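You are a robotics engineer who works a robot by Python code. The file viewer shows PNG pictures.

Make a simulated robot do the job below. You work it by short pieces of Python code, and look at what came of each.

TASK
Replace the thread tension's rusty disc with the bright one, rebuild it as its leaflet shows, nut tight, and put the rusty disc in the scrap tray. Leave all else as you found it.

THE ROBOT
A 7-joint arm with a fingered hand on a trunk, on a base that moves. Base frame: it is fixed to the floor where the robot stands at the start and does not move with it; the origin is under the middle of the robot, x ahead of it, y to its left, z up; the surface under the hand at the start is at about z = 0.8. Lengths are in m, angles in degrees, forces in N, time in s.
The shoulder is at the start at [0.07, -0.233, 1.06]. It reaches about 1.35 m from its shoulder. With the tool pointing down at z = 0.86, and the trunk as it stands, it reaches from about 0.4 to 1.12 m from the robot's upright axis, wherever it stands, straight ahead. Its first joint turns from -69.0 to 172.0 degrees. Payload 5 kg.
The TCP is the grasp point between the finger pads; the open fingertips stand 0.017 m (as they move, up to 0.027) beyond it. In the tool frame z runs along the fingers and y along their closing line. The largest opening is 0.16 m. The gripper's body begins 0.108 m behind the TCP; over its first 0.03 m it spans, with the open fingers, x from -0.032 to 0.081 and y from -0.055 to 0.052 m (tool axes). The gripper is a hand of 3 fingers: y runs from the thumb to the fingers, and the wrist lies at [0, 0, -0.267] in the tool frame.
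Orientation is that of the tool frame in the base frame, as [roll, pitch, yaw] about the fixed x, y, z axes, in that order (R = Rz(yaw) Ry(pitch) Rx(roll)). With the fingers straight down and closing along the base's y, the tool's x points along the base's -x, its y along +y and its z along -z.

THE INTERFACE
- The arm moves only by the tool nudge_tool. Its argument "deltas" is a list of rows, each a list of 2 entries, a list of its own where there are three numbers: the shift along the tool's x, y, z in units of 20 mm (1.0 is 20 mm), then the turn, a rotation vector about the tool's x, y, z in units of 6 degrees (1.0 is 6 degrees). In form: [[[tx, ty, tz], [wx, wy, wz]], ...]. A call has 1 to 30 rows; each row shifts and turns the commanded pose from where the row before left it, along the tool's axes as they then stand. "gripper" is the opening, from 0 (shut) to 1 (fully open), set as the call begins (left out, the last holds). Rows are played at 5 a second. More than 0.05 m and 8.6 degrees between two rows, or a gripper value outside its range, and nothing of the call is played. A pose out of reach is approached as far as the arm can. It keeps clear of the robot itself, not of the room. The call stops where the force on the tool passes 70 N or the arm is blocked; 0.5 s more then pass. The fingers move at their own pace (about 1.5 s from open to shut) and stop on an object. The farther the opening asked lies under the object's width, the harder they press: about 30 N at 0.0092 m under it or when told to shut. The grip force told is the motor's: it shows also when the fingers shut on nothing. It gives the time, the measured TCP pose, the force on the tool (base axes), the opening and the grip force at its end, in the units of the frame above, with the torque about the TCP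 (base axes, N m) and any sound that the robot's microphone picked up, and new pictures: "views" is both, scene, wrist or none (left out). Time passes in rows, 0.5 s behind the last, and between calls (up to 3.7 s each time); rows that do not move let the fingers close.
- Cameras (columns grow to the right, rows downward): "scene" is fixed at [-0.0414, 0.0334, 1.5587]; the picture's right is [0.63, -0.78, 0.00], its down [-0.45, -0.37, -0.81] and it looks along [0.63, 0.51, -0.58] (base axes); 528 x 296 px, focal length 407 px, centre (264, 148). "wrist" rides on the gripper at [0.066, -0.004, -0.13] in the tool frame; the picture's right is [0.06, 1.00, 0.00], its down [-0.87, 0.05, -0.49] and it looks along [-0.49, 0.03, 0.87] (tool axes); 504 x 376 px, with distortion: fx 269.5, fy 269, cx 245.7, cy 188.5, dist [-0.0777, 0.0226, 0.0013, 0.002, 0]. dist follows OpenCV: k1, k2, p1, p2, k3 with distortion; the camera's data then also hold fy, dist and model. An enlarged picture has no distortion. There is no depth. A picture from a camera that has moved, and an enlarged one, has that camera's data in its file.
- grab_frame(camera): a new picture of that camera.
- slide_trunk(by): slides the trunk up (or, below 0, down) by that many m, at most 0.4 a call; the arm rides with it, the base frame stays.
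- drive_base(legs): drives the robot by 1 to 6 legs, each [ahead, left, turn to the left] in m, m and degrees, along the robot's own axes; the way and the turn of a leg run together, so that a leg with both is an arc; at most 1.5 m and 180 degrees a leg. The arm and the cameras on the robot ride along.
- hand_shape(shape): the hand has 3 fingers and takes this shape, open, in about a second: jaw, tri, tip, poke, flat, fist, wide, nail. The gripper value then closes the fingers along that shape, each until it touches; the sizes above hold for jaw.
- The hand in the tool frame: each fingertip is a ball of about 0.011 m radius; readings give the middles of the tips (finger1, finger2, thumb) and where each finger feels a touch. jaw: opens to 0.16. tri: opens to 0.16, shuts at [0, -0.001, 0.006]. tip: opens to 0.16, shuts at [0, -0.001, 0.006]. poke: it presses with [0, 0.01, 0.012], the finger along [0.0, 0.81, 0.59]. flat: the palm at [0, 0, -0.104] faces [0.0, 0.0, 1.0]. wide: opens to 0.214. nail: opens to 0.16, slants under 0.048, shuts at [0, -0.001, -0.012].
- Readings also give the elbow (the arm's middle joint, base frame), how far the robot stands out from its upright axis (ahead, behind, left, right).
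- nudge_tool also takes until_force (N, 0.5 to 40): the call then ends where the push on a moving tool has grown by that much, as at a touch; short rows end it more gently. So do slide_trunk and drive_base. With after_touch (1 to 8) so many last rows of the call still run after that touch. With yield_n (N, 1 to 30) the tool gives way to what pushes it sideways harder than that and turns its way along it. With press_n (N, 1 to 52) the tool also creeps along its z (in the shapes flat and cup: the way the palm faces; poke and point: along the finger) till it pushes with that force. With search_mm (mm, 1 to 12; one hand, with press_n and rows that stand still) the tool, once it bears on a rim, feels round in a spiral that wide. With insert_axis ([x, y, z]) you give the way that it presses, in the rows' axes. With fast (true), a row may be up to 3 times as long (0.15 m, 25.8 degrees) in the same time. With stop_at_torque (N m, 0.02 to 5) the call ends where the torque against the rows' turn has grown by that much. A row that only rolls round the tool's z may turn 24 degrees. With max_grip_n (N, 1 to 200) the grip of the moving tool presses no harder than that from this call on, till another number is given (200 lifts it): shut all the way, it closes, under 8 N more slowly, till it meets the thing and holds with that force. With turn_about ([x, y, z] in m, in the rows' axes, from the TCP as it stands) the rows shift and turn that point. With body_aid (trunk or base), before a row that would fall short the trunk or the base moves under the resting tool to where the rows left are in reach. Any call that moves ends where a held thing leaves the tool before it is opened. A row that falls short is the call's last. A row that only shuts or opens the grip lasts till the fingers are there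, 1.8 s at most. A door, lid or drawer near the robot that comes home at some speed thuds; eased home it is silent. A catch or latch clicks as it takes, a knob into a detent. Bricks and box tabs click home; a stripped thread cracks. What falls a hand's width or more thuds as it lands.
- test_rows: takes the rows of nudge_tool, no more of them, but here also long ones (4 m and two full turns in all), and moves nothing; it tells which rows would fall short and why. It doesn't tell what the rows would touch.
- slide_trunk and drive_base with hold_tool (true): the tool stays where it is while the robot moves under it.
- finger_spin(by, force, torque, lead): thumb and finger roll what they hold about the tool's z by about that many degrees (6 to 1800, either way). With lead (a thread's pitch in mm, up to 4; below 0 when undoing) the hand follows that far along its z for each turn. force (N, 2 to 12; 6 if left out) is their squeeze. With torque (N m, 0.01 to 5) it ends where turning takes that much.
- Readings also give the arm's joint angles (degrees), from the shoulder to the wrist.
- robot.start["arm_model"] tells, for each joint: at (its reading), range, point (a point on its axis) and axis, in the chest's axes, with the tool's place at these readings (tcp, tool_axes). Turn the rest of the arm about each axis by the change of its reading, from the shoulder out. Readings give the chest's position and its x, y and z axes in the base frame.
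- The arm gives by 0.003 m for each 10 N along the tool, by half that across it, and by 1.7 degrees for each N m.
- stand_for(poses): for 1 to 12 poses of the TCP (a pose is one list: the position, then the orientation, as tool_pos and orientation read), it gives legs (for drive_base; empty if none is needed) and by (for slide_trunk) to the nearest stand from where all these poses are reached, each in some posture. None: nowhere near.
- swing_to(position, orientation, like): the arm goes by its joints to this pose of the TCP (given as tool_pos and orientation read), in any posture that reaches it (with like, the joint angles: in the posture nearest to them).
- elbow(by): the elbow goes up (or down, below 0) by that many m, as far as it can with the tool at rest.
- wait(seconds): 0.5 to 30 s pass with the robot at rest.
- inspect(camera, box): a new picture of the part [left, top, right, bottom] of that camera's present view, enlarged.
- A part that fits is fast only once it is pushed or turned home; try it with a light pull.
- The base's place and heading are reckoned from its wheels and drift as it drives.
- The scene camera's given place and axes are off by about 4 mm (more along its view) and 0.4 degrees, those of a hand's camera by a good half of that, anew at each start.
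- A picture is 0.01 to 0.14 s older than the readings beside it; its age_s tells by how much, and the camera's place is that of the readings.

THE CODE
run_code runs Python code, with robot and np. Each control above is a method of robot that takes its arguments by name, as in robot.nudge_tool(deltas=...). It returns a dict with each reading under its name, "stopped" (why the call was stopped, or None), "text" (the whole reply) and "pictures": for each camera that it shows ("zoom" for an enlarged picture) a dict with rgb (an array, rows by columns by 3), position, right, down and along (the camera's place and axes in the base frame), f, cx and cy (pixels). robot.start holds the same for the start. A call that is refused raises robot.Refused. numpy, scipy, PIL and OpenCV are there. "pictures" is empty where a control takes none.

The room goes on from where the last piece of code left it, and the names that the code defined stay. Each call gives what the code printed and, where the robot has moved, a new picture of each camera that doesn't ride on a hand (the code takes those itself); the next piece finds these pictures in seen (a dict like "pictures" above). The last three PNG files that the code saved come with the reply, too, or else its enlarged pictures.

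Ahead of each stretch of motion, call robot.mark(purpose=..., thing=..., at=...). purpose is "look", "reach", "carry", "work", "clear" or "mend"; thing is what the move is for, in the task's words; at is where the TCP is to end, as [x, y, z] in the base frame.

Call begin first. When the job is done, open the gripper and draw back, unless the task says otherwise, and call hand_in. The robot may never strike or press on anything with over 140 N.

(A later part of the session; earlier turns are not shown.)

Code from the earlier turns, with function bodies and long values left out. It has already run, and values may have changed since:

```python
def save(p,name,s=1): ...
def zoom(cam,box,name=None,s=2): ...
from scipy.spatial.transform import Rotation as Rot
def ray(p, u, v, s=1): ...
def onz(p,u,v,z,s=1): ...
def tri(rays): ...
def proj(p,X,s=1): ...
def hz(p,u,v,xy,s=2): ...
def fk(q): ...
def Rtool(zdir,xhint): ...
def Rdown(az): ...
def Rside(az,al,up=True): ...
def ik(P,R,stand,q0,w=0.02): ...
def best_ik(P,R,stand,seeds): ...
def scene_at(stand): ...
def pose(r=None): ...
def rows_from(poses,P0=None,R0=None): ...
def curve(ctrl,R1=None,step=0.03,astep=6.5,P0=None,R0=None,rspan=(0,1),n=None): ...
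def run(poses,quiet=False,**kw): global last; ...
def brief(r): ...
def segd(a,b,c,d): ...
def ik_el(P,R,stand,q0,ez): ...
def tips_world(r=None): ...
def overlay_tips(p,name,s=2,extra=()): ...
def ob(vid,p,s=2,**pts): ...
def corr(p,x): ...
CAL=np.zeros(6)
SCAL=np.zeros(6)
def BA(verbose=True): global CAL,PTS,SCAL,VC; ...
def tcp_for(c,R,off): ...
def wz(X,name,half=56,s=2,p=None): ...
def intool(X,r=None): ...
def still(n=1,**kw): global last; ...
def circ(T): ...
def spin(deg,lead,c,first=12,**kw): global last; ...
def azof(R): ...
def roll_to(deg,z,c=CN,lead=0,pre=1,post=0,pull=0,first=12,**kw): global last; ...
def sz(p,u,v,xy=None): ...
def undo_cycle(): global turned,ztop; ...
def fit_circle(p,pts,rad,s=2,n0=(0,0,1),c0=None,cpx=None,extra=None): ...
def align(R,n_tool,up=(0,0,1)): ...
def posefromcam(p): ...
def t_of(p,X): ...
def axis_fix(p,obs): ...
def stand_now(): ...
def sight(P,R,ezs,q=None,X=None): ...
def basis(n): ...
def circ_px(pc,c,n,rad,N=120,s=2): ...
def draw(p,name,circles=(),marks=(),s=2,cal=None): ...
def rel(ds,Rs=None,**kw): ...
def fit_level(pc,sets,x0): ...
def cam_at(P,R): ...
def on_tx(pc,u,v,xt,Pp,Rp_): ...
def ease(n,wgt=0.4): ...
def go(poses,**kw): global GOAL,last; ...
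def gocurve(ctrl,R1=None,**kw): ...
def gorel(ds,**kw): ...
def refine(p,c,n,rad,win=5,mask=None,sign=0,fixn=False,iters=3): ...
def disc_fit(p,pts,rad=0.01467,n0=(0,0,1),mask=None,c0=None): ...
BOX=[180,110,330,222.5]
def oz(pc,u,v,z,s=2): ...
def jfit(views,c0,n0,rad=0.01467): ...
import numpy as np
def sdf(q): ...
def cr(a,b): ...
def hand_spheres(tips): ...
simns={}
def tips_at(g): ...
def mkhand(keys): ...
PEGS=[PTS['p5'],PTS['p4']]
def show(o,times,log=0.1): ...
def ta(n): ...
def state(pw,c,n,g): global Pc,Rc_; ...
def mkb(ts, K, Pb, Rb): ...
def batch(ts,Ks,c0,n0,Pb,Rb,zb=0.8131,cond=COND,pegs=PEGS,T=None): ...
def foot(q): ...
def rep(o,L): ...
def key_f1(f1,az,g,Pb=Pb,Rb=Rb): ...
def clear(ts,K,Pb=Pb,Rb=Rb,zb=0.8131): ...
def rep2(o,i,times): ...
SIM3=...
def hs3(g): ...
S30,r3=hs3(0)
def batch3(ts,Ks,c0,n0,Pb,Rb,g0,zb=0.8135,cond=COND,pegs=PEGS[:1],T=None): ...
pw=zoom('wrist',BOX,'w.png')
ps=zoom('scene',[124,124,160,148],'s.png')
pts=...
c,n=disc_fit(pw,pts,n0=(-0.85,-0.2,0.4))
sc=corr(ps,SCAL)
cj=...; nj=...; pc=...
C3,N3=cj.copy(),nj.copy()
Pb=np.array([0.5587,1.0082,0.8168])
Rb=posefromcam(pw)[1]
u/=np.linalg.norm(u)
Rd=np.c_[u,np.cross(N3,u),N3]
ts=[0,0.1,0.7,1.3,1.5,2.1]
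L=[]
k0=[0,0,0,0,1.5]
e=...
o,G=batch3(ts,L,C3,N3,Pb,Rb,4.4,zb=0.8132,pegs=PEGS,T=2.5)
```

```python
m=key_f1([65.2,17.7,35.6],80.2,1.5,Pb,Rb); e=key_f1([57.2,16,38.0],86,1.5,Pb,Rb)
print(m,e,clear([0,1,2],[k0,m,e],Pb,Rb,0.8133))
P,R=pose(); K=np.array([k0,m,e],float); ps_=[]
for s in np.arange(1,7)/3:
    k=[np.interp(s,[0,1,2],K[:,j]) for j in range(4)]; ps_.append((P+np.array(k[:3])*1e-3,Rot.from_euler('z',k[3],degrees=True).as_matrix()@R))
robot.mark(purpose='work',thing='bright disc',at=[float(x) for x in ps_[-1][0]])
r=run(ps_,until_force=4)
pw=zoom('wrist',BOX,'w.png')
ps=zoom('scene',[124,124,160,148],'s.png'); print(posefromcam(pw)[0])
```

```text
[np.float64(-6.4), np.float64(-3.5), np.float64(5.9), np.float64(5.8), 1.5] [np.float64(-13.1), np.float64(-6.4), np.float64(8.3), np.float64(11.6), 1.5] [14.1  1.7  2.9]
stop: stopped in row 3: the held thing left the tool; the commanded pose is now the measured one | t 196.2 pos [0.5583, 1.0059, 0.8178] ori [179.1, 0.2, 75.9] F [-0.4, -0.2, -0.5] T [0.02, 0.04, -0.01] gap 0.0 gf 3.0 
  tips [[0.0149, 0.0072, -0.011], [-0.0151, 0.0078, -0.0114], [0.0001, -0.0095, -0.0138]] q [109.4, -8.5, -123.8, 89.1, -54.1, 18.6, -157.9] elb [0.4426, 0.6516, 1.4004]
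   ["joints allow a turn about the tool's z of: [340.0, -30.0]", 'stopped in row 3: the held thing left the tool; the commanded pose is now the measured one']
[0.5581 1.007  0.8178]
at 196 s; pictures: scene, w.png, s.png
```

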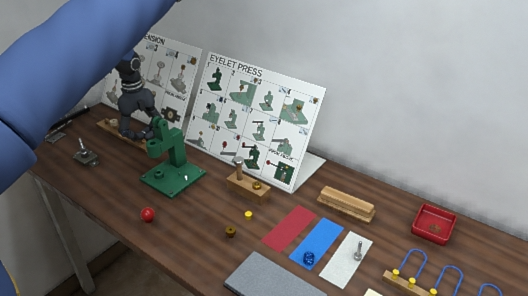

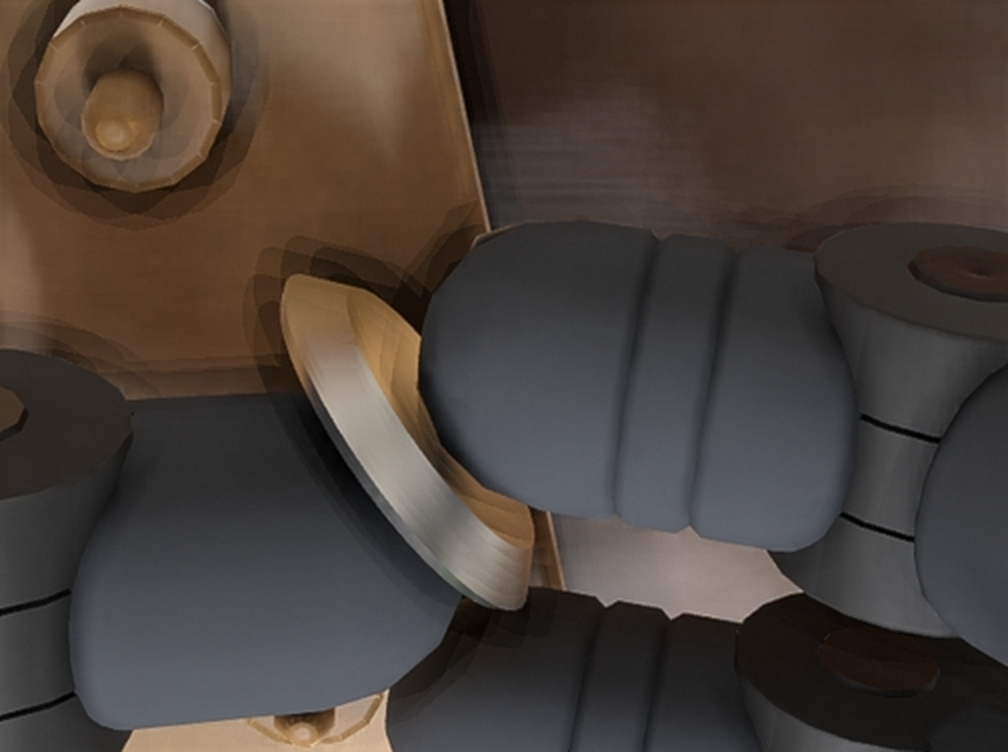

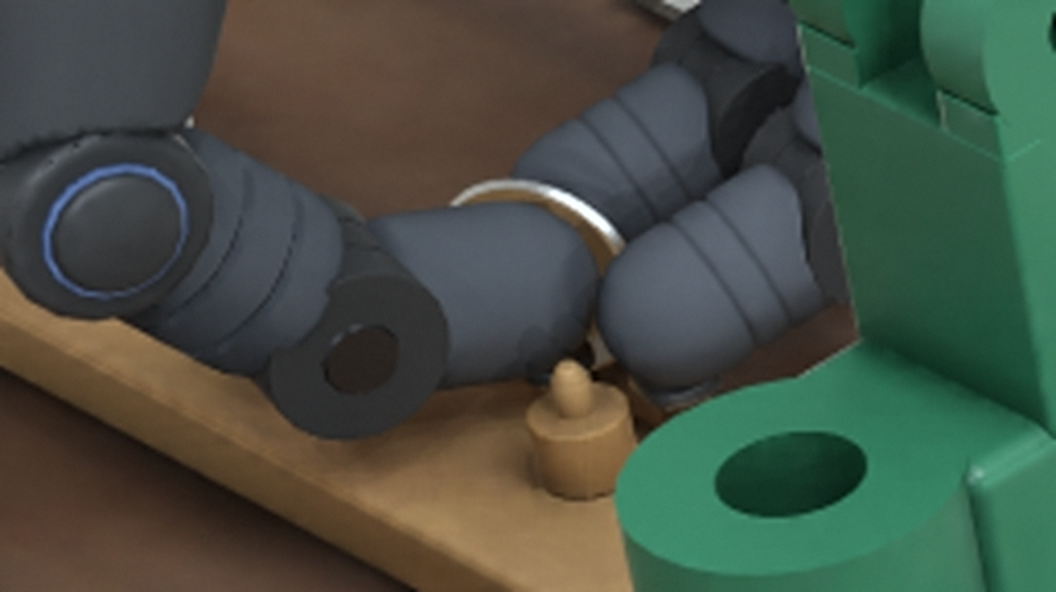

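```python
z1=zoom('wrist',[200,140,290,207.5],'z1.png')
z2=zoom('scene',[130,128,154,144],'z2.png')
pts=[(297,274),(283,292),(282,330),(300,382),(335,445),(385,510),(430,562),(470,597),(505,611)]
for n0 in ((-0.85,-0.4,-0.2),(-0.85,-0.4,0.0)):
    c,n=disc_fit(pw,pts,n0=n0); ta(n)
sc=corr(ps,SCAL)
cj,nj,e=jfit([(pc:=corr(pw,CAL),pts,0.0001),(sc,[(450,203),(475,186),(510,179),(550,186),(590,207),(622,240)],0.0003)],c,n); print(cj,nj,e); ta(nj)
print('foot',foot(np.r_[cj,nj]))
draw(pw,'w.png',circles=[(cj,nj,0.01467),(cj-nj*0.0029,nj,0.0114)])
```

```text
c [0.5584 1.016  0.832 ] n [-0.8722 -0.489  -0.0159] err 1.85 tool [ 0.0087 -0.0016 -0.0142] [-0.6855 -0.7281  0.0049]
tilt 90.9 az 209.3
c [0.5584 1.016  0.832 ] n [-0.8722 -0.489  -0.0159] err 1.85 tool [ 0.0087 -0.0016 -0.0142] [-0.6855 -0.7281  0.0049]
tilt 90.9 az 209.3
[0.5573 1.0142 0.8279] [-0.8915 -0.4531 -0.0004] 1.0376416594931916
tilt 90.0 az 206.9
foot [0.5573 1.0142 0.8134]
at 196 s; pictures: z1.png, z2.png, w.png
```

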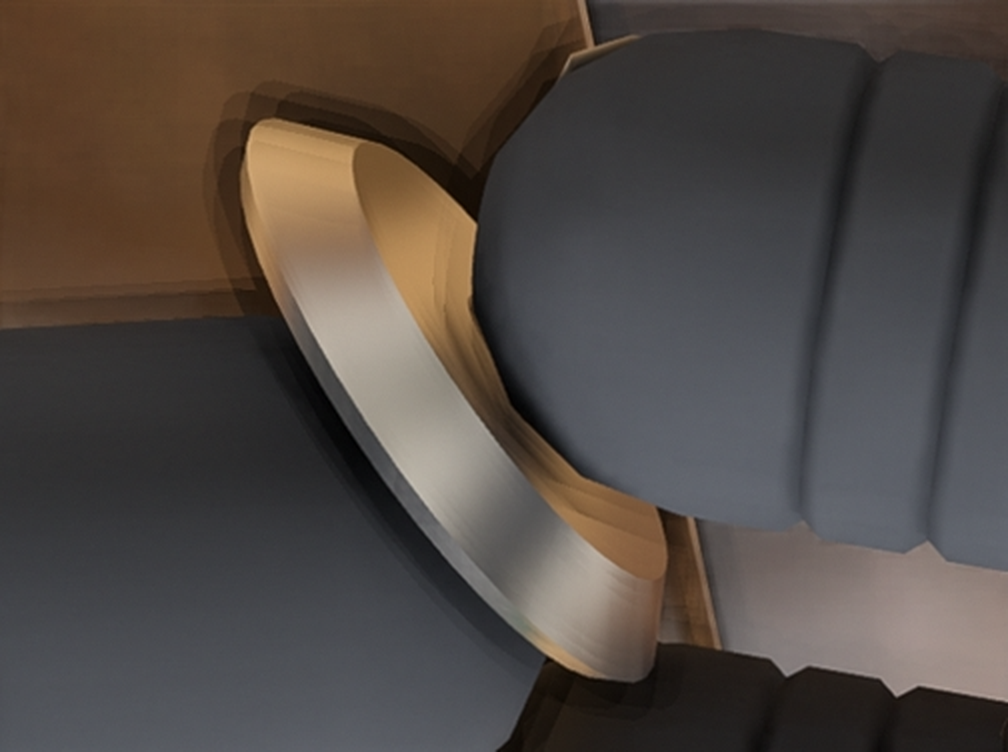

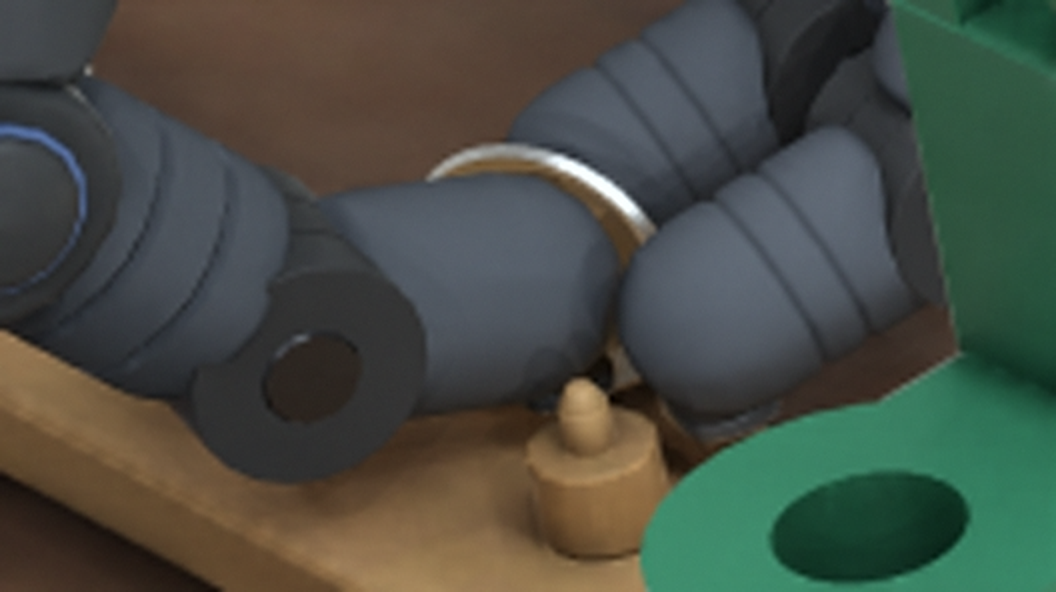

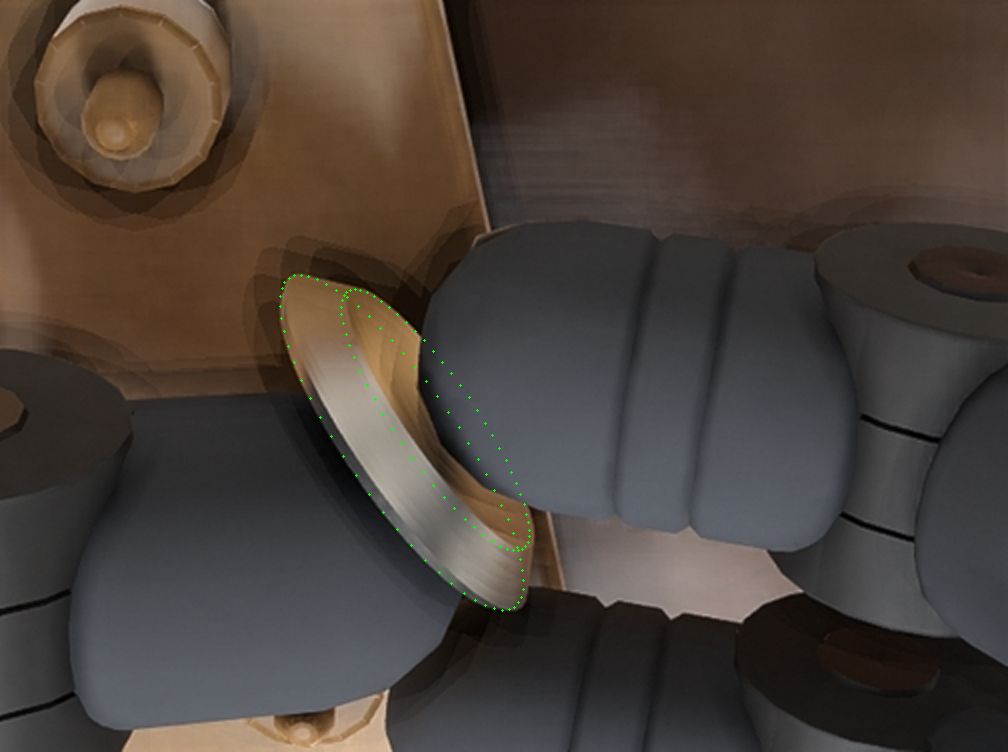

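```python
r=robot.wait(seconds=0.5); last=r; brief(r)
pw=zoom('wrist',BOX,'w.png')
pf=robot.grab_frame(camera='wrist')['pictures']['wrist']; save(pf,'f.png',2)
ps=zoom('scene',[50,100,182,188],'s.png')
```

```text
stop: None | t 196.8 pos [0.5581, 1.0059, 0.8181] ori [179.1, 0.2, 75.9] F [-0.5, 0.7, -0.9] T [-0.02, 0.02, 0.01] gap 0.0 gf 2.9 
  tips [[0.0149, 0.0072, -0.011], [-0.0145, 0.0069, -0.012], [0.0001, -0.0095, -0.0138]] q [109.5, -8.5, -123.7, 89.2, -54.1, 18.6, -157.9] elb [0.4426, 0.6516, 1.4004]
   ['mean force: [-0.75, 0.16, 0.21]', 'touch: [[0.0092, 0.0017, -0.0104], -, [0.0035, -0.0012, -0.0099]]']
at 197 s; pictures: scene, w.png, f.png, s.png
```

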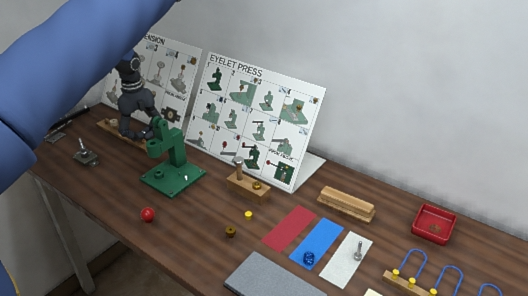

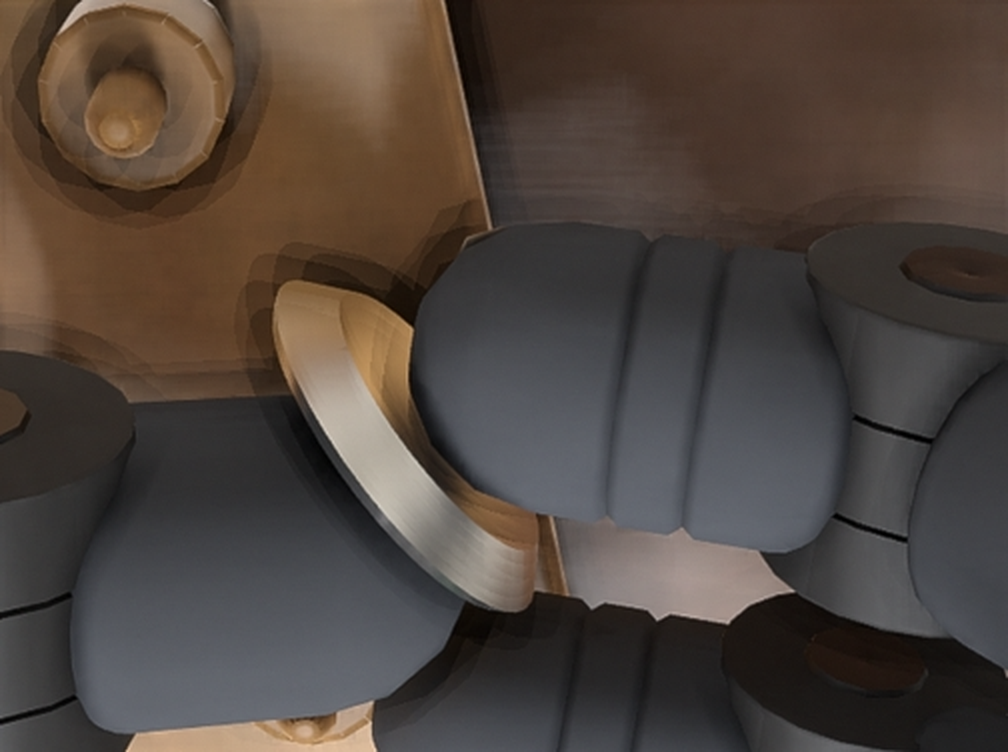

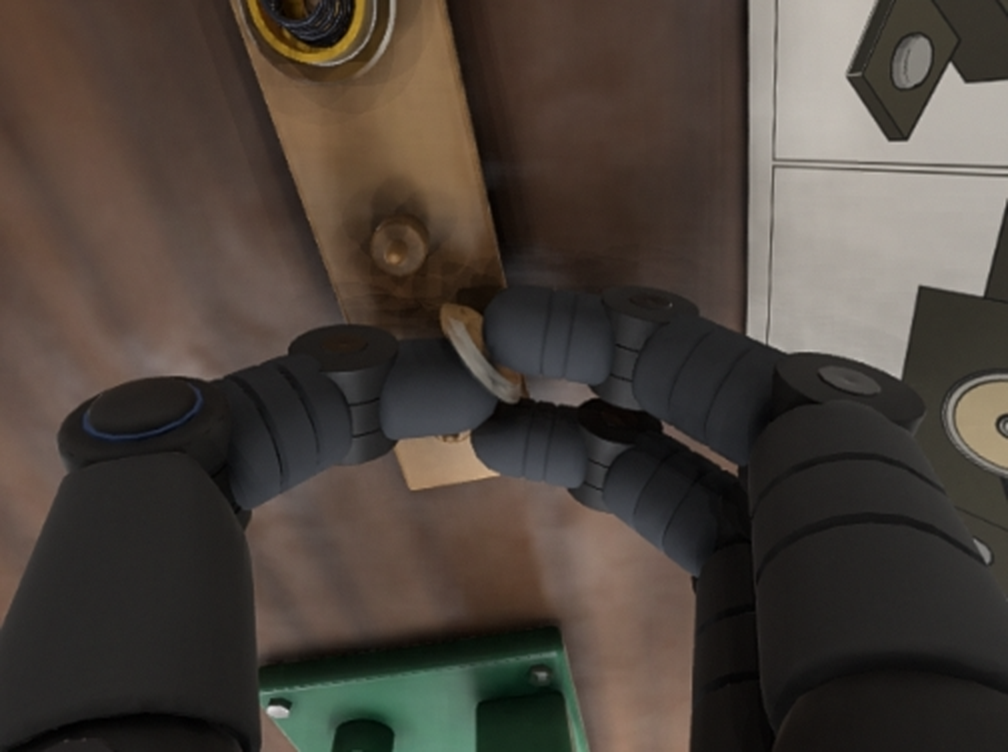

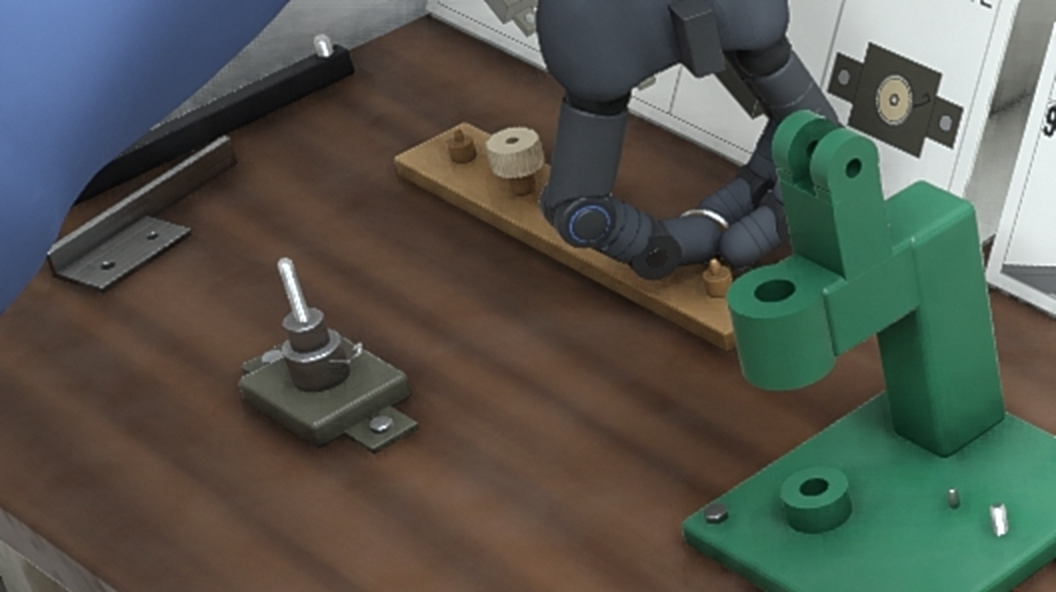

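```python
pts=[(292,280),(276,297),(275,335),(293,388),(330,450),(380,513),(430,566),(470,598),(507,613)]
pc=corr(pw,CAL); Pw,Rw=posefromcam(pw)
c,n,e=jfit([(pc,pts,0.0001),(corr(ps,SCAL),[(684,214),(705,210),(727,227)],0.0004)],cj,nj); ta(n)
ct=Rw.T@(c-Pw); nt=Rw.T@n; print(c,ct,nt,e)
R0=Rdown(84); nh=R0@nt; nh[2]=0; nh/=np.linalg.norm(nh); el=np.degrees(np.arcsin(-(R0@nt)[2]))
Rl=Rot.from_rotvec(np.cross([0,0,1],nh)*np.radians(15-el)).as_matrix()@R0; print(Rl@nt,el)
nl=Rl@nt; d=nl*nl[2]-np.array([0,0,1]); d/=np.linalg.norm(d); ft_t=ct+0.01467*Rl.T@d
FOOT=np.array([0.468,0.995,0.8025]); Pl=FOOT-Rl@ft_t; print('TCP at touch',Pl)
for nm,X,rr in (('thumb nail rear',[0,-0.02,-0.003],0),('thumb joint',[0,-0.040,-0.017],0.012),('f2 nail',[-0.02,0.003,-0.001],0),('thumb nail',[-0.007,-0.008,-0.003],0)):
    print(nm,(Pl+Rl@np.array(X))[2]-rr-0.8025)
P,R=pose()
path=curve([P+[0,0,0.055],Pl+[0,0,0.075],Pl+[0,0,0.007]],Rl,step=0.014,rspan=(0.2,0.85))
print(len(path),[np.round(p[0],3) for p in path]); print(robot.test_rows(deltas=rows_from(path))['text'])
```

```text
tilt 90.0 az 208.8
[0.557  1.0142 0.8287] [ 0.0067 -0.0025 -0.0107] [-0.6789 -0.7342 -0.0117] 1.402931406209019
[-0.7738 -0.5781 -0.2588] -0.6703291988633623
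TCP at touch [0.4691 0.9876 0.8056]
thumb nail rear 0.0020619727836796997
thumb joint -0.00042459717298759525
f2 nail 0.0010298745936279108
thumb nail 0.0031580479926268668
11 [array([0.557, 1.006, 0.827]), array([0.554, 1.005, 0.838]), array([0.546, 1.003, 0.848]), array([0.534, 1.001, 0.857]), array([0.519, 0.998, 0.861]), array([0.503, 0.995, 0.86 ]), array([0.489, 0.992, 0.855]), array([0.478, 0.989, 0.844]), array([0.472, 0.988, 0.833]), array([0.47 , 0.988, 0.822]), array([0.469, 0.988, 0.813])]
every row is in reach
fingertips at the last pose, as now bent (base frame): [[0.475, 1.0, 0.828], [0.471, 0.971, 0.822], [0.456, 0.987, 0.823]]
at 197 s; pictures: scene
```

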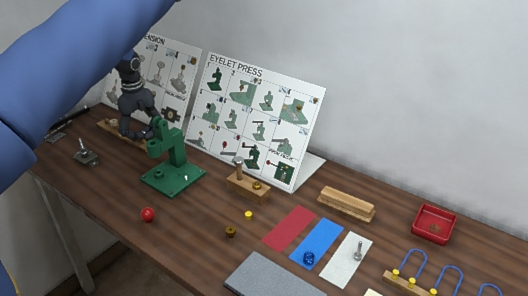

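```python
Rl=Rot.from_rotvec(np.cross([0,0,1],nh)*np.radians(13-el)).as_matrix()@R0
nl=Rl@nt; d=nl*nl[2]-np.array([0,0,1]); d/=np.linalg.norm(d); ft_t=ct+0.01467*Rl.T@d
Pl=FOOT-Rl@ft_t
path=curve([P+[0,0,0.055],Pl+[0,0,0.075],Pl+[0,0,0.007]],Rl,step=0.014,rspan=(0.2,0.85))
robot.mark(purpose='carry',thing='bright disc',at=[float(x) for x in Pl])
r=run(path)
pw=zoom('wrist',BOX,'w.png')
u=proj(corr(seen['scene'],SCAL),FOOT+[0,0,0.012]); SB2=[float(u[0]-22),float(u[1]-14),float(u[0]+22),float(u[1]+14)]
ps=zoom('scene',SB2,'s.png')
```

```text
stop: None | t 199.3 pos [0.4702, 0.9886, 0.8113] ori [169.8, -9.4, 85.0] F [-0.2, -0.3, -0.4] T [0.0, 0.02, 0.04] gap 0.0 gf 3.2 
  tips [[0.0149, 0.0072, -0.011], [-0.0145, 0.0069, -0.012], [0.0001, -0.0095, -0.0138]] q [110.9, -3.2, -122.3, 110.4, -48.3, -4.5, -153.7] elb [0.4463, 0.6018, 1.4177]
   ['touch: [[0.0091, 0.0009, -0.01], -, [0.004, -0.0006, -0.0093]]', "joints allow a turn about the tool's z of: [330.0, -20.0]"]
at 199 s; pictures: scene, w.png, s.png
```

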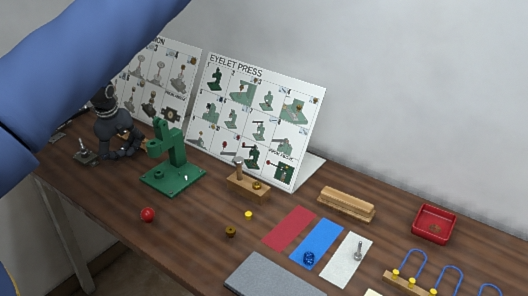

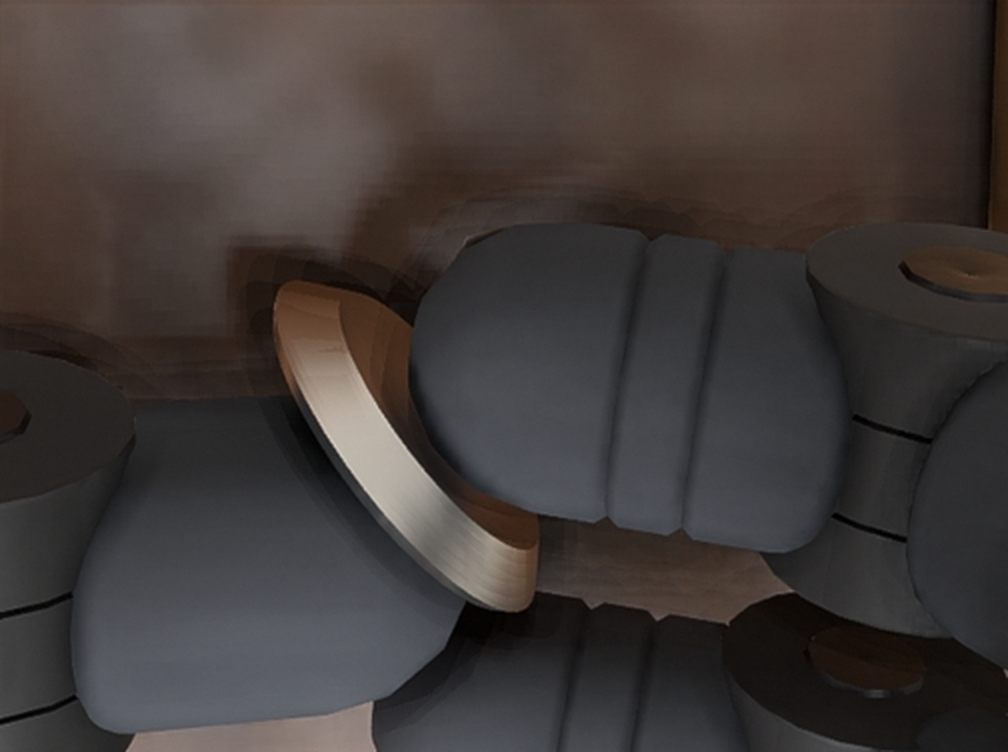

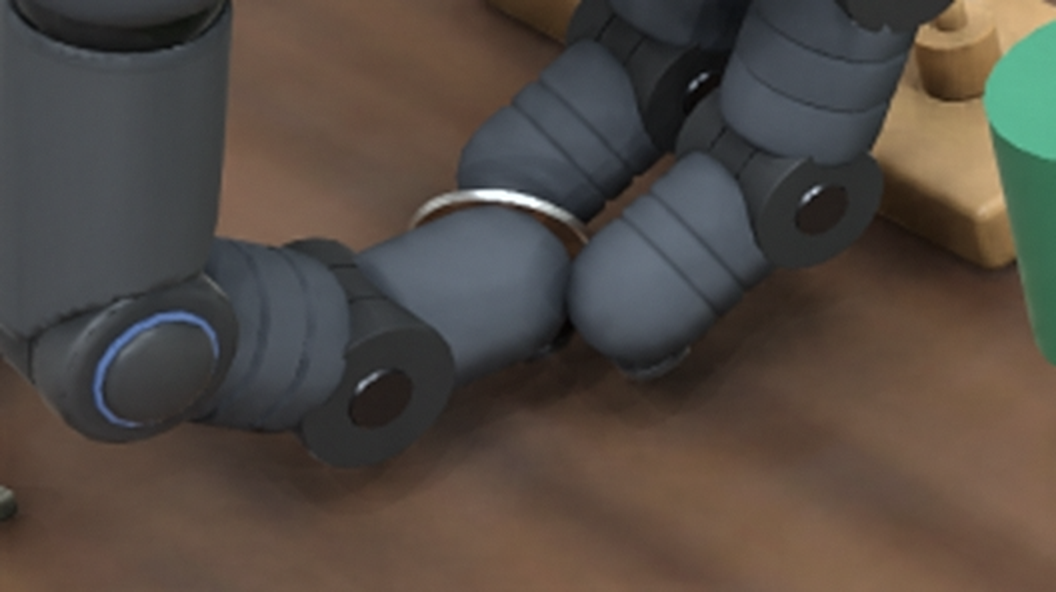

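```python
r=rel([(0,0,-z) for z in (0.002,0.0035,0.005,0.006,0.007,0.008,0.009,0.010)],until_force=1.8)
pw=zoom('wrist',BOX,'w.png')
ps=zoom('scene',SB2,'s.png'); print(posefromcam(pw)[0])
```

```text
stop: None | t 201.3 pos [0.4686, 0.9881, 0.8006] ori [169.8, -9.4, 85.0] F [-0.3, -0.8, 1.3] T [0.01, 0.02, 0.03] gap 0.0 gf 2.7 
  tips [[0.0149, 0.0072, -0.011], [-0.0145, 0.0069, -0.012], [0.0001, -0.0095, -0.0138]] q [110.1, -3.5, -122.8, 110.2, -48.0, -5.3, -153.8] elb [0.4493, 0.6029, 1.4102]
   ['touch: [[0.0095, 0.0014, -0.0049], [-0.0167, -0.0015, -0.0062], [0.0035, 0.0003, -0.0072]]', "joints allow a turn about the tool's z of: [330.0, -20.0]"]
[0.4685 0.9889 0.8004]
at 201 s; pictures: scene, w.png, s.png
```

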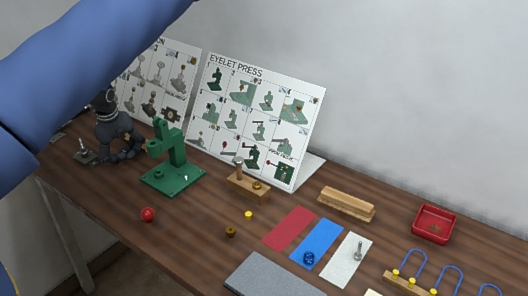

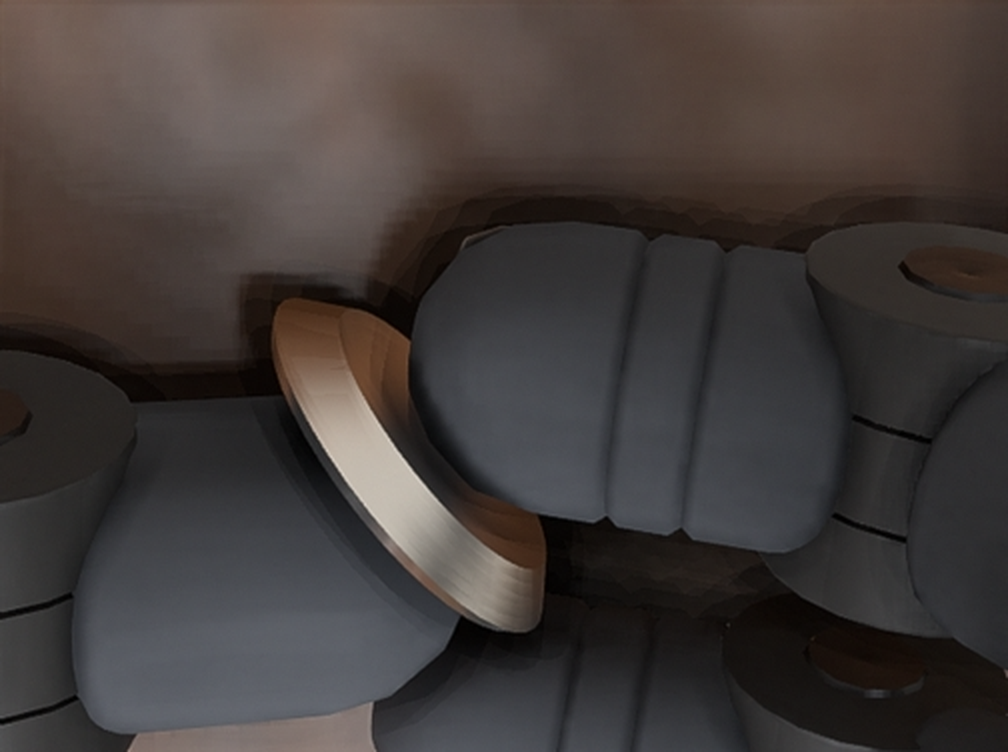

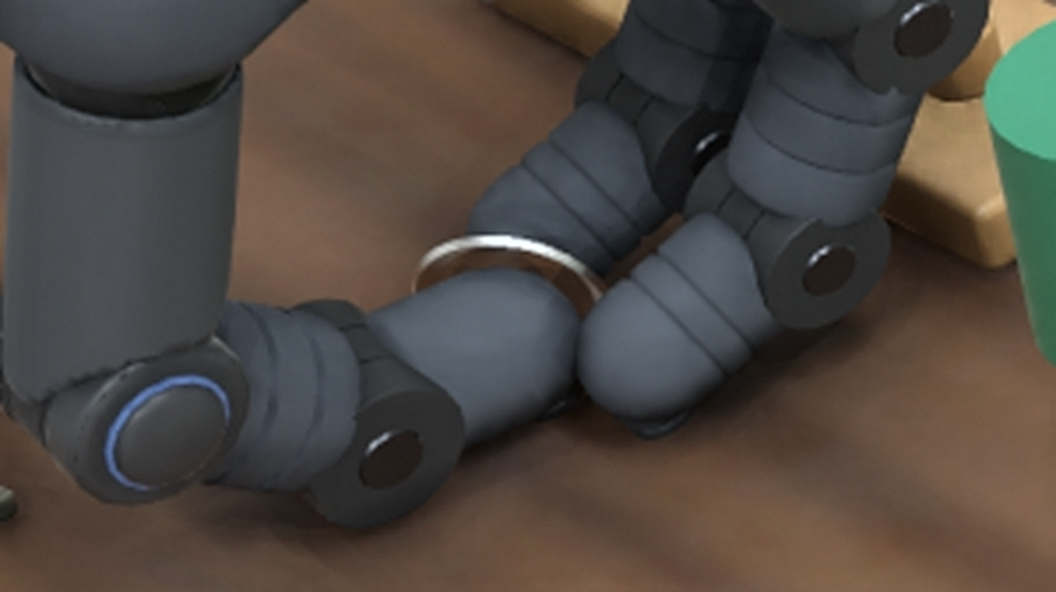

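```python
pts=[(292,297),(276,314),(272,350),(290,405),(330,470),(380,535),(430,585),(475,619),(515,632)]
pc=corr(pw,CAL); Pw,Rw=posefromcam(pw)
c,n,e=jfit([(pc,pts,0.0001),(corr(ps,SCAL),[(414,285),(430,252),(490,234),(550,248),(590,274),(606,295)],0.0003)],Pw+Rw@(ct-[0,0,0.003]),Rw@nt); ta(n); print(c,e,foot(np.r_[c,n]),Rw.T@(c-Pw))
C4,N4=c.copy(),n.copy(); Pb=Pw.copy(); Rb=Rw.copy()
u=np.cross(N4,[0,0,1]);u/=np.linalg.norm(u);Rd=np.c_[u,np.cross(N4,u),N4]
for g in (-6,-4,-3): print(g,np.round((simns['sdf']((Pb+hs3(g*1e-3)[0]@Rb.T-(C4+N4*simns['ZG']))@Rd)[0]-r3)*1e3,1))
print('low',c[2]+n[2]*0.00025-0.0141*np.sqrt(1-n[2]**2)-0.00065)
```

```text
tilt 104.2 az 219.8
[0.4647 0.9944 0.8158] 1.2392289594045036 [0.4674 0.9967 0.8018] [ 0.0075 -0.0017 -0.0149]
-6 [-1.3  2.2  4.2  0.4  0.3  3.6  3.4  2.3  1.3  0.4  1.5  2.6  5.4  7.4  1.1]
-4 [-0.6  2.9  4.9  1.   1.   4.3  4.2  3.   1.9  1.   2.1  3.1  6.1  8.   1.1]
-3 [-0.3  3.2  5.2  1.4  1.4  4.6  4.6  3.4  2.2  1.3  2.3  3.4  6.5  8.4  1.2]
low 0.8014324010733361
at 201 s; pictures: none, as the robot has not moved
```

```python
SIM4=SIM3.replace("xr=(0.5215,0.565)","xr=(0.3,0.6)"); s3={}; exec(SIM4,s3)
nh=N4.copy(); nh[2]=0; nh/=np.linalg.norm(nh)
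ts=[0,0.2,0.5,1.0]; L=[]
for g,a,b in ((6,(4,3),(10,7)),(20,(4,3),(12,8)),(20,(2,4),(6,10)),(32,(2,4),(10,10)),(42,(2,4),(10,10)),(12,(4,4),(14,12))):
    L.append([[0,0,0,0,g],[0,0,0,0,g],[*(nh[:2]*a[0]),a[1],0,g],[*(nh[:2]*b[0]),b[1],0,g]])
o,G=batch3(ts,L,C4,N4,Pb,Rb,-3,zb=0.8014,pegs=PEGS[:1],T=1.4)
for i in range(len(L)): print(np.round(L[i][-1],1),np.round(o[:,i,:,6].max(0),1)); rep2(o,i,[0.2,0.5,1.0,1.4])
```

```text
[-7.7 -6.4  7.   0.   6. ] [0.2 0.5 0.4 0.3]
 t0.2 c-39  -7  14 f-33  -3 T122 A 212 | c-40  -6  14 f-32  -3 T125 A 204 | c-40  -7  14 f-32  -3 T124 A 205 | c-40  -7  14 f-33  -3 T122 A 213
 t0.5 c-40  -8  14 f-33  -4 T124 A 210 | c-40  -7  13 f-34  -2 T127 A 218 | c-43  -9  16 f-40  -7 T106 A 211 | c-40  -8  14 f-33  -4 T125 A 211
 t1.0 c-45 -12  15 f-41  -9 T112 A 212 | c-45 -11  15 f-41  -7 T115 A 218 | c-46 -11  15 f-41  -8 T113 A 212 | c-45 -12  15 f-41  -9 T112 A 213
 t1.4 c-45 -12  15 f-41  -9 T112 A 212 | c-45 -11  15 f-41  -7 T115 A 217 | c-46 -11  15 f-41  -8 T113 A 212 | c-45 -12  15 f-41  -9 T112 A 213
[-9.2 -7.7  8.   0.  20. ] [0.2 0.5 0.4 0.3]
 t0.2 c-40  -7  14 f-33  -2 T125 A 212 | c-41  -6  13 f-32  -2 T128 A 204 | c-41  -7  14 f-33  -3 T126 A 204 | c-41  -7  14 f-34  -2 T125 A 212
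 t0.5 c-47  -8  13 f-38  -5 T128 A 203 | c-47  -8  13 f-39  -2 T131 A 214 | c-50  -9  15 f-45  -7 T112 A 204 | c-47  -8  13 f-38  -4 T128 A 204
 t1.0 c-53 -13  15 f-48 -10 T113 A 208 | c-53 -12  15 f-48  -9 T116 A 212 | c-54 -13  15 f-48 -10 T114 A 207 | c-53 -13  15 f-49 -10 T113 A 209
 t1.4 c-53 -13  15 f-49 -10 T112 A 208 | c-53 -12  15 f-48  -9 T116 A 212 | c-54 -13  15 f-48 -10 T114 A 206 | c-53 -13  15 f-49 -10 T113 A 209
[-4.6 -3.8 10.   0.  20. ] [0.2 0.5 0.4 0.3]
 t0.2 c-40  -7  14 f-33  -2 T125 A 212 | c-41  -6  13 f-32  -2 T128 A 204 | c-41  -7  14 f-33  -3 T126 A 204 | c-41  -7  14 f-34  -2 T125 A 212
 t0.5 c-45  -7  14 f-37  -4 T125 A 202 | c-45  -6  13 f-38  -1 T128 A 214 | c-48  -8  16 f-45  -6 T105 A 205 | c-45  -7  14 f-37  -3 T126 A 204
 t1.0 c-49  -9  16 f-45  -7 T106 A 207 | c-49  -9  15 f-45  -6 T109 A 212 | c-49  -9  16 f-45  -7 T107 A 206 | c-49  -9  16 f-45  -7 T106 A 207
 t1.4 c-49  -9  16 f-45  -7 T106 A 207 | c-49  -9  15 f-45  -6 T109 A 211 | c-49  -9  16 f-46  -7 T106 A 207 | c-49  -9  16 f-46  -7 T106 A 207
[-7.7 -6.4 10.   0.  32. ] [0.2 0.5 0.4 0.3]
 t0.2 c-40  -7  14 f-33  -2 T125 A 212 | c-41  -6  13 f-32  -2 T128 A 204 | c-41  -7  14 f-33  -3 T126 A 204 | c-41  -7  14 f-34  -2 T125 A 212
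 t0.5 c-48  -7  13 f-40  -4 T127 A 200 | c-48  -7  13 f-40  -2 T130 A 210 | c-52  -8  15 f-47  -6 T109 A 201 | c-48  -7  13 f-40  -4 T127 A 201
 t1.0 c-57 -11  15 f-53  -9 T109 A 204 | c-57 -11  15 f-52  -9 T113 A 208 | c-58 -11  15 f-53  -9 T111 A 204 | c-58 -11  15 f-53  -9 T110 A 204
 t1.4 c-57 -11  15 f-53 -10 T109 A 204 | c-57 -11  15 f-52  -9 T112 A 208 | c-58 -11  15 f-53  -9 T111 A 204 | c-58 -11  15 f-53  -9 T109 A 204
[-7.7 -6.4 10.   0.  42. ] [0.2 0.5 0.4 0.3]
 t0.2 c-40  -7  14 f-33  -2 T125 A 212 | c-41  -6  13 f-32  -2 T128 A 204 | c-41  -7  14 f-33  -3 T126 A 204 | c-41  -7  14 f-34  -2 T125 A 212
 t0.5 c-48  -7  13 f-40  -4 T127 A 200 | c-48  -7  13 f-40  -2 T130 A 210 | c-52  -8  15 f-47  -6 T109 A 201 | c-48  -7  13 f-40  -4 T127 A 201
 t1.0 c-62 -11  15 f-57 -10 T112 A 201 | c-62 -11  15 f-56  -9 T116 A 204 | c-62 -11  15 f-57  -9 T114 A 201 | c-62 -11  15 f-57  -9 T113 A 201
 t1.4 c-62 -12  15 f-57 -10 T112 A 201 | c-62 -11  15 f-56  -9 T116 A 203 | c-62 -11  15 f-57  -9 T114 A 201 | c-62 -11  15 f-57  -9 T112 A 201
[-10.8  -9.   12.    0.   12. ] [0.2 0.5 0.4 0.3]
 t0.2 c-40  -7  14 f-33  -2 T125 A 212 | c-41  -6  13 f-32  -2 T128 A 204 | c-41  -7  14 f-33  -3 T126 A 204 | c-41  -7  14 f-34  -2 T125 A 212
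 t0.5 c-43  -8  14 f-36  -4 T123 A 207 | c-43  -7  14 f-36  -2 T126 A 217 | c-46 -10  16 f-43  -8 T103 A 204 | c-43  -8  14 f-36  -4 T124 A 208
 t1.0 c-49 -12  15 f-45 -10 T109 A 213 | c-49 -12  15 f-46 -10 T108 A 215 | c-52 -14  16 f-50 -13 T 97 A 208 | c-52 -14  16 f-51 -13 T 95 A 212
 t1.4 c-49 -12  15 f-45 -10 T109 A 212 | c-49 -12  15 f-46 -10 T108 A 215 | c-44 -11  15 f-50 -13 T 64 A 205 | c-45 -10  14 f-51 -13 T 59 A 206
at 201 s; pictures: none, as the robot has not moved
```

```python
ts=[0,0.2,0.9,1.0,1.8]; L=[]
for g,a,b in ((3,(2,10),(0,0)),(3,(3,14),(0,0)),(3,(4,18),(0,0)),(3,(0,14),(6,0)),(6,(0,14),(4,0)),(6,(-3,18),(4,0)),(3,(0,2),(0,0)),(3,(0,2),(10,0))):
    A=[*(nh[:2]*a[0]),a[1],0,g]; Bk=[*(nh[:2]*(a[0]+b[0])),a[1]+b[1],0,45]
    L.append([[0,0,0,0,g],[0,0,0,0,g],A,A,Bk])
o,G=batch3(ts,L,C4,N4,Pb,Rb,-3,zb=0.8014,pegs=PEGS[:1],T=2.2)
for i in range(len(L)): print(np.round(L[i][-2],1),np.round(L[i][-1],1),np.round(o[:,i,:,6].max(0),1)); rep2(o,i,[0.2,0.6,1.0,1.4,2.2])
```

```text
[-1.5 -1.3 10.   0.   3. ] [-1.5 -1.3 10.   0.  45. ] [0.2 0.5 0.4 0.3]
 t0.2 c-38  -7  15 f-33  -3 T118 A 214 | c-39  -7  14 f-32  -3 T122 A 207 | c-39  -7  14 f-32  -4 T120 A 203 | c-39  -7  15 f-33  -3 T119 A 214
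 t0.6 c-37  -6  15 f-32  -4 T113 A 207 | c-37  -6  15 f-33  -2 T116 A 222 | c-38  -7  16 f-35  -4 T107 A 215 | c-38  -7  15 f-34  -4 T109 A 210
 t1.0 c-37  -6  16 f-34  -5 T104 A 209 | c-37  -6  16 f-34  -4 T107 A 215 | c-38  -7  16 f-36  -5 T101 A 217 | c-38  -7  16 f-36  -6 T100 A 210
 t1.4 c-42  -6  14 f-35  -3 T124 A 199 | c-43  -5  14 f-35  -2 T125 A 200 | c-46  -7  15 f-41  -5 T115 A 200 | c-44  -7  14 f-37  -4 T120 A 198
 t2.2 c-46  -5  11 f-35  -3 T141 A 193 | c-46  -4  11 f-35  -1 T141 A 197 | c-53  -7  14 f-46  -6 T121 A 190 | c-47  -6  12 f-37  -4 T136 A 192
[-2.3 -1.9 14.   0.   3. ] [-2.3 -1.9 14.   0.  45. ] [0.2 0.5 0.4 0.3]
 t0.2 c-38  -7  15 f-33  -3 T118 A 214 | c-39  -7  14 f-32  -3 T122 A 207 | c-39  -7  14 f-32  -4 T120 A 203 | c-39  -7  15 f-33  -3 T119 A 214
 t0.6 c-38  -7  16 f-34  -5 T107 A 208 | c-38  -6  15 f-34  -3 T111 A 222 | c-38  -7  16 f-34  -4 T107 A 221 | c-38  -7  16 f-34  -4 T108 A 210
 t1.0 c-36  -6  16 f-34  -5 T101 A 213 | c-37  -5  16 f-35  -4 T102 A 220 | c-36  -7  16 f-40  -9 T 75 A 206 | c-36  -5  16 f-38  -5 T 83 A 182
 t1.4 c-42  -6  14 f-35  -3 T122 A 201 | c-43  -5  14 f-36  -2 T122 A 207 | c-25  -8   7 f-39 -11 T 16 A 189 | c-25  -6   9 f-35   2 T 29 A 142
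 t2.2 c-47  -6   9 f-35 -11 T151 A 159 | c-47  -5  11 f-36  -1 T141 A 199 | c-24 -10   4 f-32   2 T  0 A 123 | c-24 -11   4 f-10 -15 T  0 A 347
[-3.1 -2.6 18.   0.   3. ] [-3.1 -2.6 18.   0.  45. ] [0.2 0.5 0.4 0.3]
 t0.2 c-38  -7  15 f-33  -3 T118 A 214 | c-39  -7  14 f-32  -3 T122 A 207 | c-39  -7  14 f-32  -4 T120 A 203 | c-39  -7  15 f-33  -3 T119 A 214
 t0.6 c-37  -7  16 f-34  -5 T103 A 210 | c-38  -6  16 f-35  -3 T105 A 223 | c-39  -7  16 f-37  -6 T 99 A 213 | c-39  -7  16 f-36  -6 T100 A 211
 t1.0 c-37  -6  16 f-34  -5 T101 A 212 | c-37  -6  16 f-34  -4 T102 A 211 | c-37  -4  15 f-42  -7 T 69 A 210 | c-35  -5  16 f-37  -5 T 81 A 184
 t1.4 c-43  -6  14 f-35  -4 T123 A 200 | c-43  -5  14 f-35  -2 T123 A 201 | c-35 -13   6 f-50 -12 T 12 A 175 | c-25 -11   8 f-36  -3 T 21 A 144
 t2.2 c-48  -8   2 f-39 -20 T180 A 126 | c-47  -5  10 f-35  -6 T146 A 175 | c-36 -15   4 f-45 -27 T  0 A 234 | c-26 -14   4 f-32  -1 T  0 A 114
[-0. -0. 14.  0.  3.] [-4.6 -3.8 14.   0.  45. ] [0.2 0.5 0.4 0.3]
 t0.2 c-38  -7  15 f-33  -3 T118 A 214 | c-39  -7  14 f-32  -3 T122 A 207 | c-39  -7  14 f-32  -4 T120 A 203 | c-39  -7  15 f-33  -3 T119 A 214
 t0.6 c-36  -6  16 f-33  -4 T107 A 208 | c-36  -5  15 f-33  -2 T110 A 224 | c-37  -6  16 f-34  -4 T104 A 220 | c-37  -6  16 f-33  -4 T106 A 209
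 t1.0 c-34  -5  16 f-33  -4 T 97 A 213 | c-35  -4  16 f-33  -3 T 99 A 211 | c-35  -3  16 f-39  -2 T 75 A 176 | c-33  -3  16 f-35  -3 T 83 A 191
 t1.4 c-26  -3  14 f-34  -4 T 57 A 183 | c-41  -5  14 f-34  -2 T125 A 204 | c-26  -7   7 f-40  -5 T 17 A 173 | c-26  -4  13 f-35  -3 T 49 A 171
 t2.2 c-20  -8   4 f-33  -2 T  0 A 156 | c-47  -7   2 f-62  -5 T180 A 356 | c-26 -10   4 f-13 -14 T  0 A 342 | c-20  -8   4 f-12   4 T  0 A  56
[-0. -0. 14.  0.  6.] [-3.1 -2.6 14.   0.  45. ] [0.2 0.5 0.4 0.3]
 t0.2 c-39  -7  14 f-33  -3 T122 A 212 | c-40  -6  14 f-32  -3 T125 A 204 | c-40  -7  14 f-32  -3 T124 A 205 | c-40  -7  14 f-33  -3 T122 A 213
 t0.6 c-38  -6  16 f-34  -4 T108 A 208 | c-38  -5  15 f-34  -1 T111 A 223 | c-39  -6  16 f-37  -5 T 98 A 201 | c-38  -6  15 f-34  -3 T109 A 208
 t1.0 c-36  -5  16 f-34  -4 T 95 A 211 | c-36  -4  16 f-34  -3 T100 A 213 | c-33  -5  15 f-36  -7 T 74 A 211 | c-33  -3  16 f-37  -3 T 75 A 189
 t1.4 c-25  -1   8 f-38   0 T 21 A 174 | c-43  -4  14 f-35  -1 T124 A 205 | c-23  -8   8 f-36 -14 T 18 A 206 | c-27  -8  10 f-39  -7 T 30 A 175
 t2.2 c-23   2   4 f-15 -10 T  0 A 307 | c-47  -5   9 f-35  -2 T150 A 195 | c-22 -12   4 f-16 -25 T  0 A 298 | c-25 -13   4 f-27 -27 T  0 A 262
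[ 2.3  1.9 18.   0.   6. ] [-0.8 -0.6 18.   0.  45. ] [0.2 0.5 0.4 0.3]
 t0.2 c-39  -7  14 f-33  -3 T122 A 212 | c-40  -6  14 f-32  -3 T125 A 204 | c-40  -7  14 f-32  -3 T124 A 205 | c-40  -7  14 f-33  -3 T122 A 213
 t0.6 c-36  -5  16 f-33  -3 T102 A 209 | c-36  -4  16 f-33  -2 T105 A 219 | c-37  -5  16 f-36  -4 T 96 A 220 | c-37  -5  16 f-35  -4 T100 A 210
 t1.0 c-29  -1  15 f-33  -2 T 71 A 191 | c-30   3  15 f-36   6 T 66 A 156 | c-30  -0  14 f-38  -0 T 57 A 180 | c-29  -2  14 f-37  -3 T 59 A 188
 t1.4 c-20  -4   4 f -6  -6 T  0 A 348 | c-19  -3   5 f-12 -16 T  2 A 295 | c-21   1   4 f-14  13 T  0 A  60 | c-21  -4   4 f-30   8 T  0 A 125
 t2.2 c-20  -4   4 f -6  -6 T  0 A 348 | c-19  -3   4 f -5  -7 T  0 A 343 | c-21   1   4 f-13 -12 T  0 A 301 | c-21  -4   4 f-30   8 T  0 A 125
[-0. -0.  2.  0.  3.] [-0. -0.  2.  0. 45.] [0.2 0.5 0.4 0.3]
 t0.2 c-38  -7  15 f-33  -3 T118 A 214 | c-39  -7  14 f-32  -3 T122 A 207 | c-39  -7  14 f-32  -4 T120 A 203 | c-39  -7  15 f-33  -3 T119 A 214
 t0.6 c-38  -7  15 f-33  -3 T116 A 213 | c-38  -6  14 f-32  -3 T120 A 210 | c-39  -7  15 f-33  -4 T115 A 210 | c-39  -7  15 f-35  -5 T110 A 211
 t1.0 c-38  -7  15 f-32  -4 T115 A 210 | c-38  -6  14 f-32  -2 T119 A 213 | c-39  -7  16 f-35  -5 T108 A 210 | c-39  -7  16 f-35  -5 T108 A 211
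 t1.4 c-46  -6  13 f-37  -3 T133 A 198 | c-46  -6  12 f-37  -2 T136 A 201 | c-49  -6  13 f-41  -3 T127 A 201 | c-47  -6  12 f-38  -2 T133 A 202
 t2.2 c-54  -7  12 f-43  -5 T137 A 191 | c-54  -6  11 f-43  -4 T140 A 194 | c-57  -6  12 f-47  -3 T135 A 196 | c-54  -6  12 f-44  -4 T138 A 192
[-0. -0.  2.  0.  3.] [-7.7 -6.4  2.   0.  45. ] [0.2 0.5 0.4 0.3]
 t0.2 c-38  -7  15 f-33  -3 T118 A 214 | c-39  -7  14 f-32  -3 T122 A 207 | c-39  -7  14 f-32  -4 T120 A 203 | c-39  -7  15 f-33  -3 T119 A 214
 t0.6 c-38  -7  15 f-33  -3 T116 A 213 | c-38  -6  14 f-32  -3 T120 A 210 | c-39  -7  15 f-33  -4 T115 A 210 | c-39  -7  15 f-35  -5 T110 A 211
 t1.0 c-38  -7  15 f-32  -4 T115 A 210 | c-38  -6  14 f-32  -2 T119 A 213 | c-39  -7  16 f-35  -5 T108 A 210 | c-39  -7  16 f-35  -5 T108 A 211
 t1.4 c-50  -9  12 f-41  -6 T133 A 200 | c-50  -9  12 f-40  -5 T136 A 201 | c-53  -9  13 f-45  -6 T128 A 201 | c-50  -9  12 f-41  -5 T133 A 202
 t2.2 c-62 -12  12 f-51  -9 T137 A 196 | c-61 -12  11 f-51  -8 T140 A 198 | c-64 -12  12 f-55  -8 T135 A 199 | c-62 -12  12 f-52  -9 T138 A 197
at 201 s; pictures: none, as the robot has not moved
```

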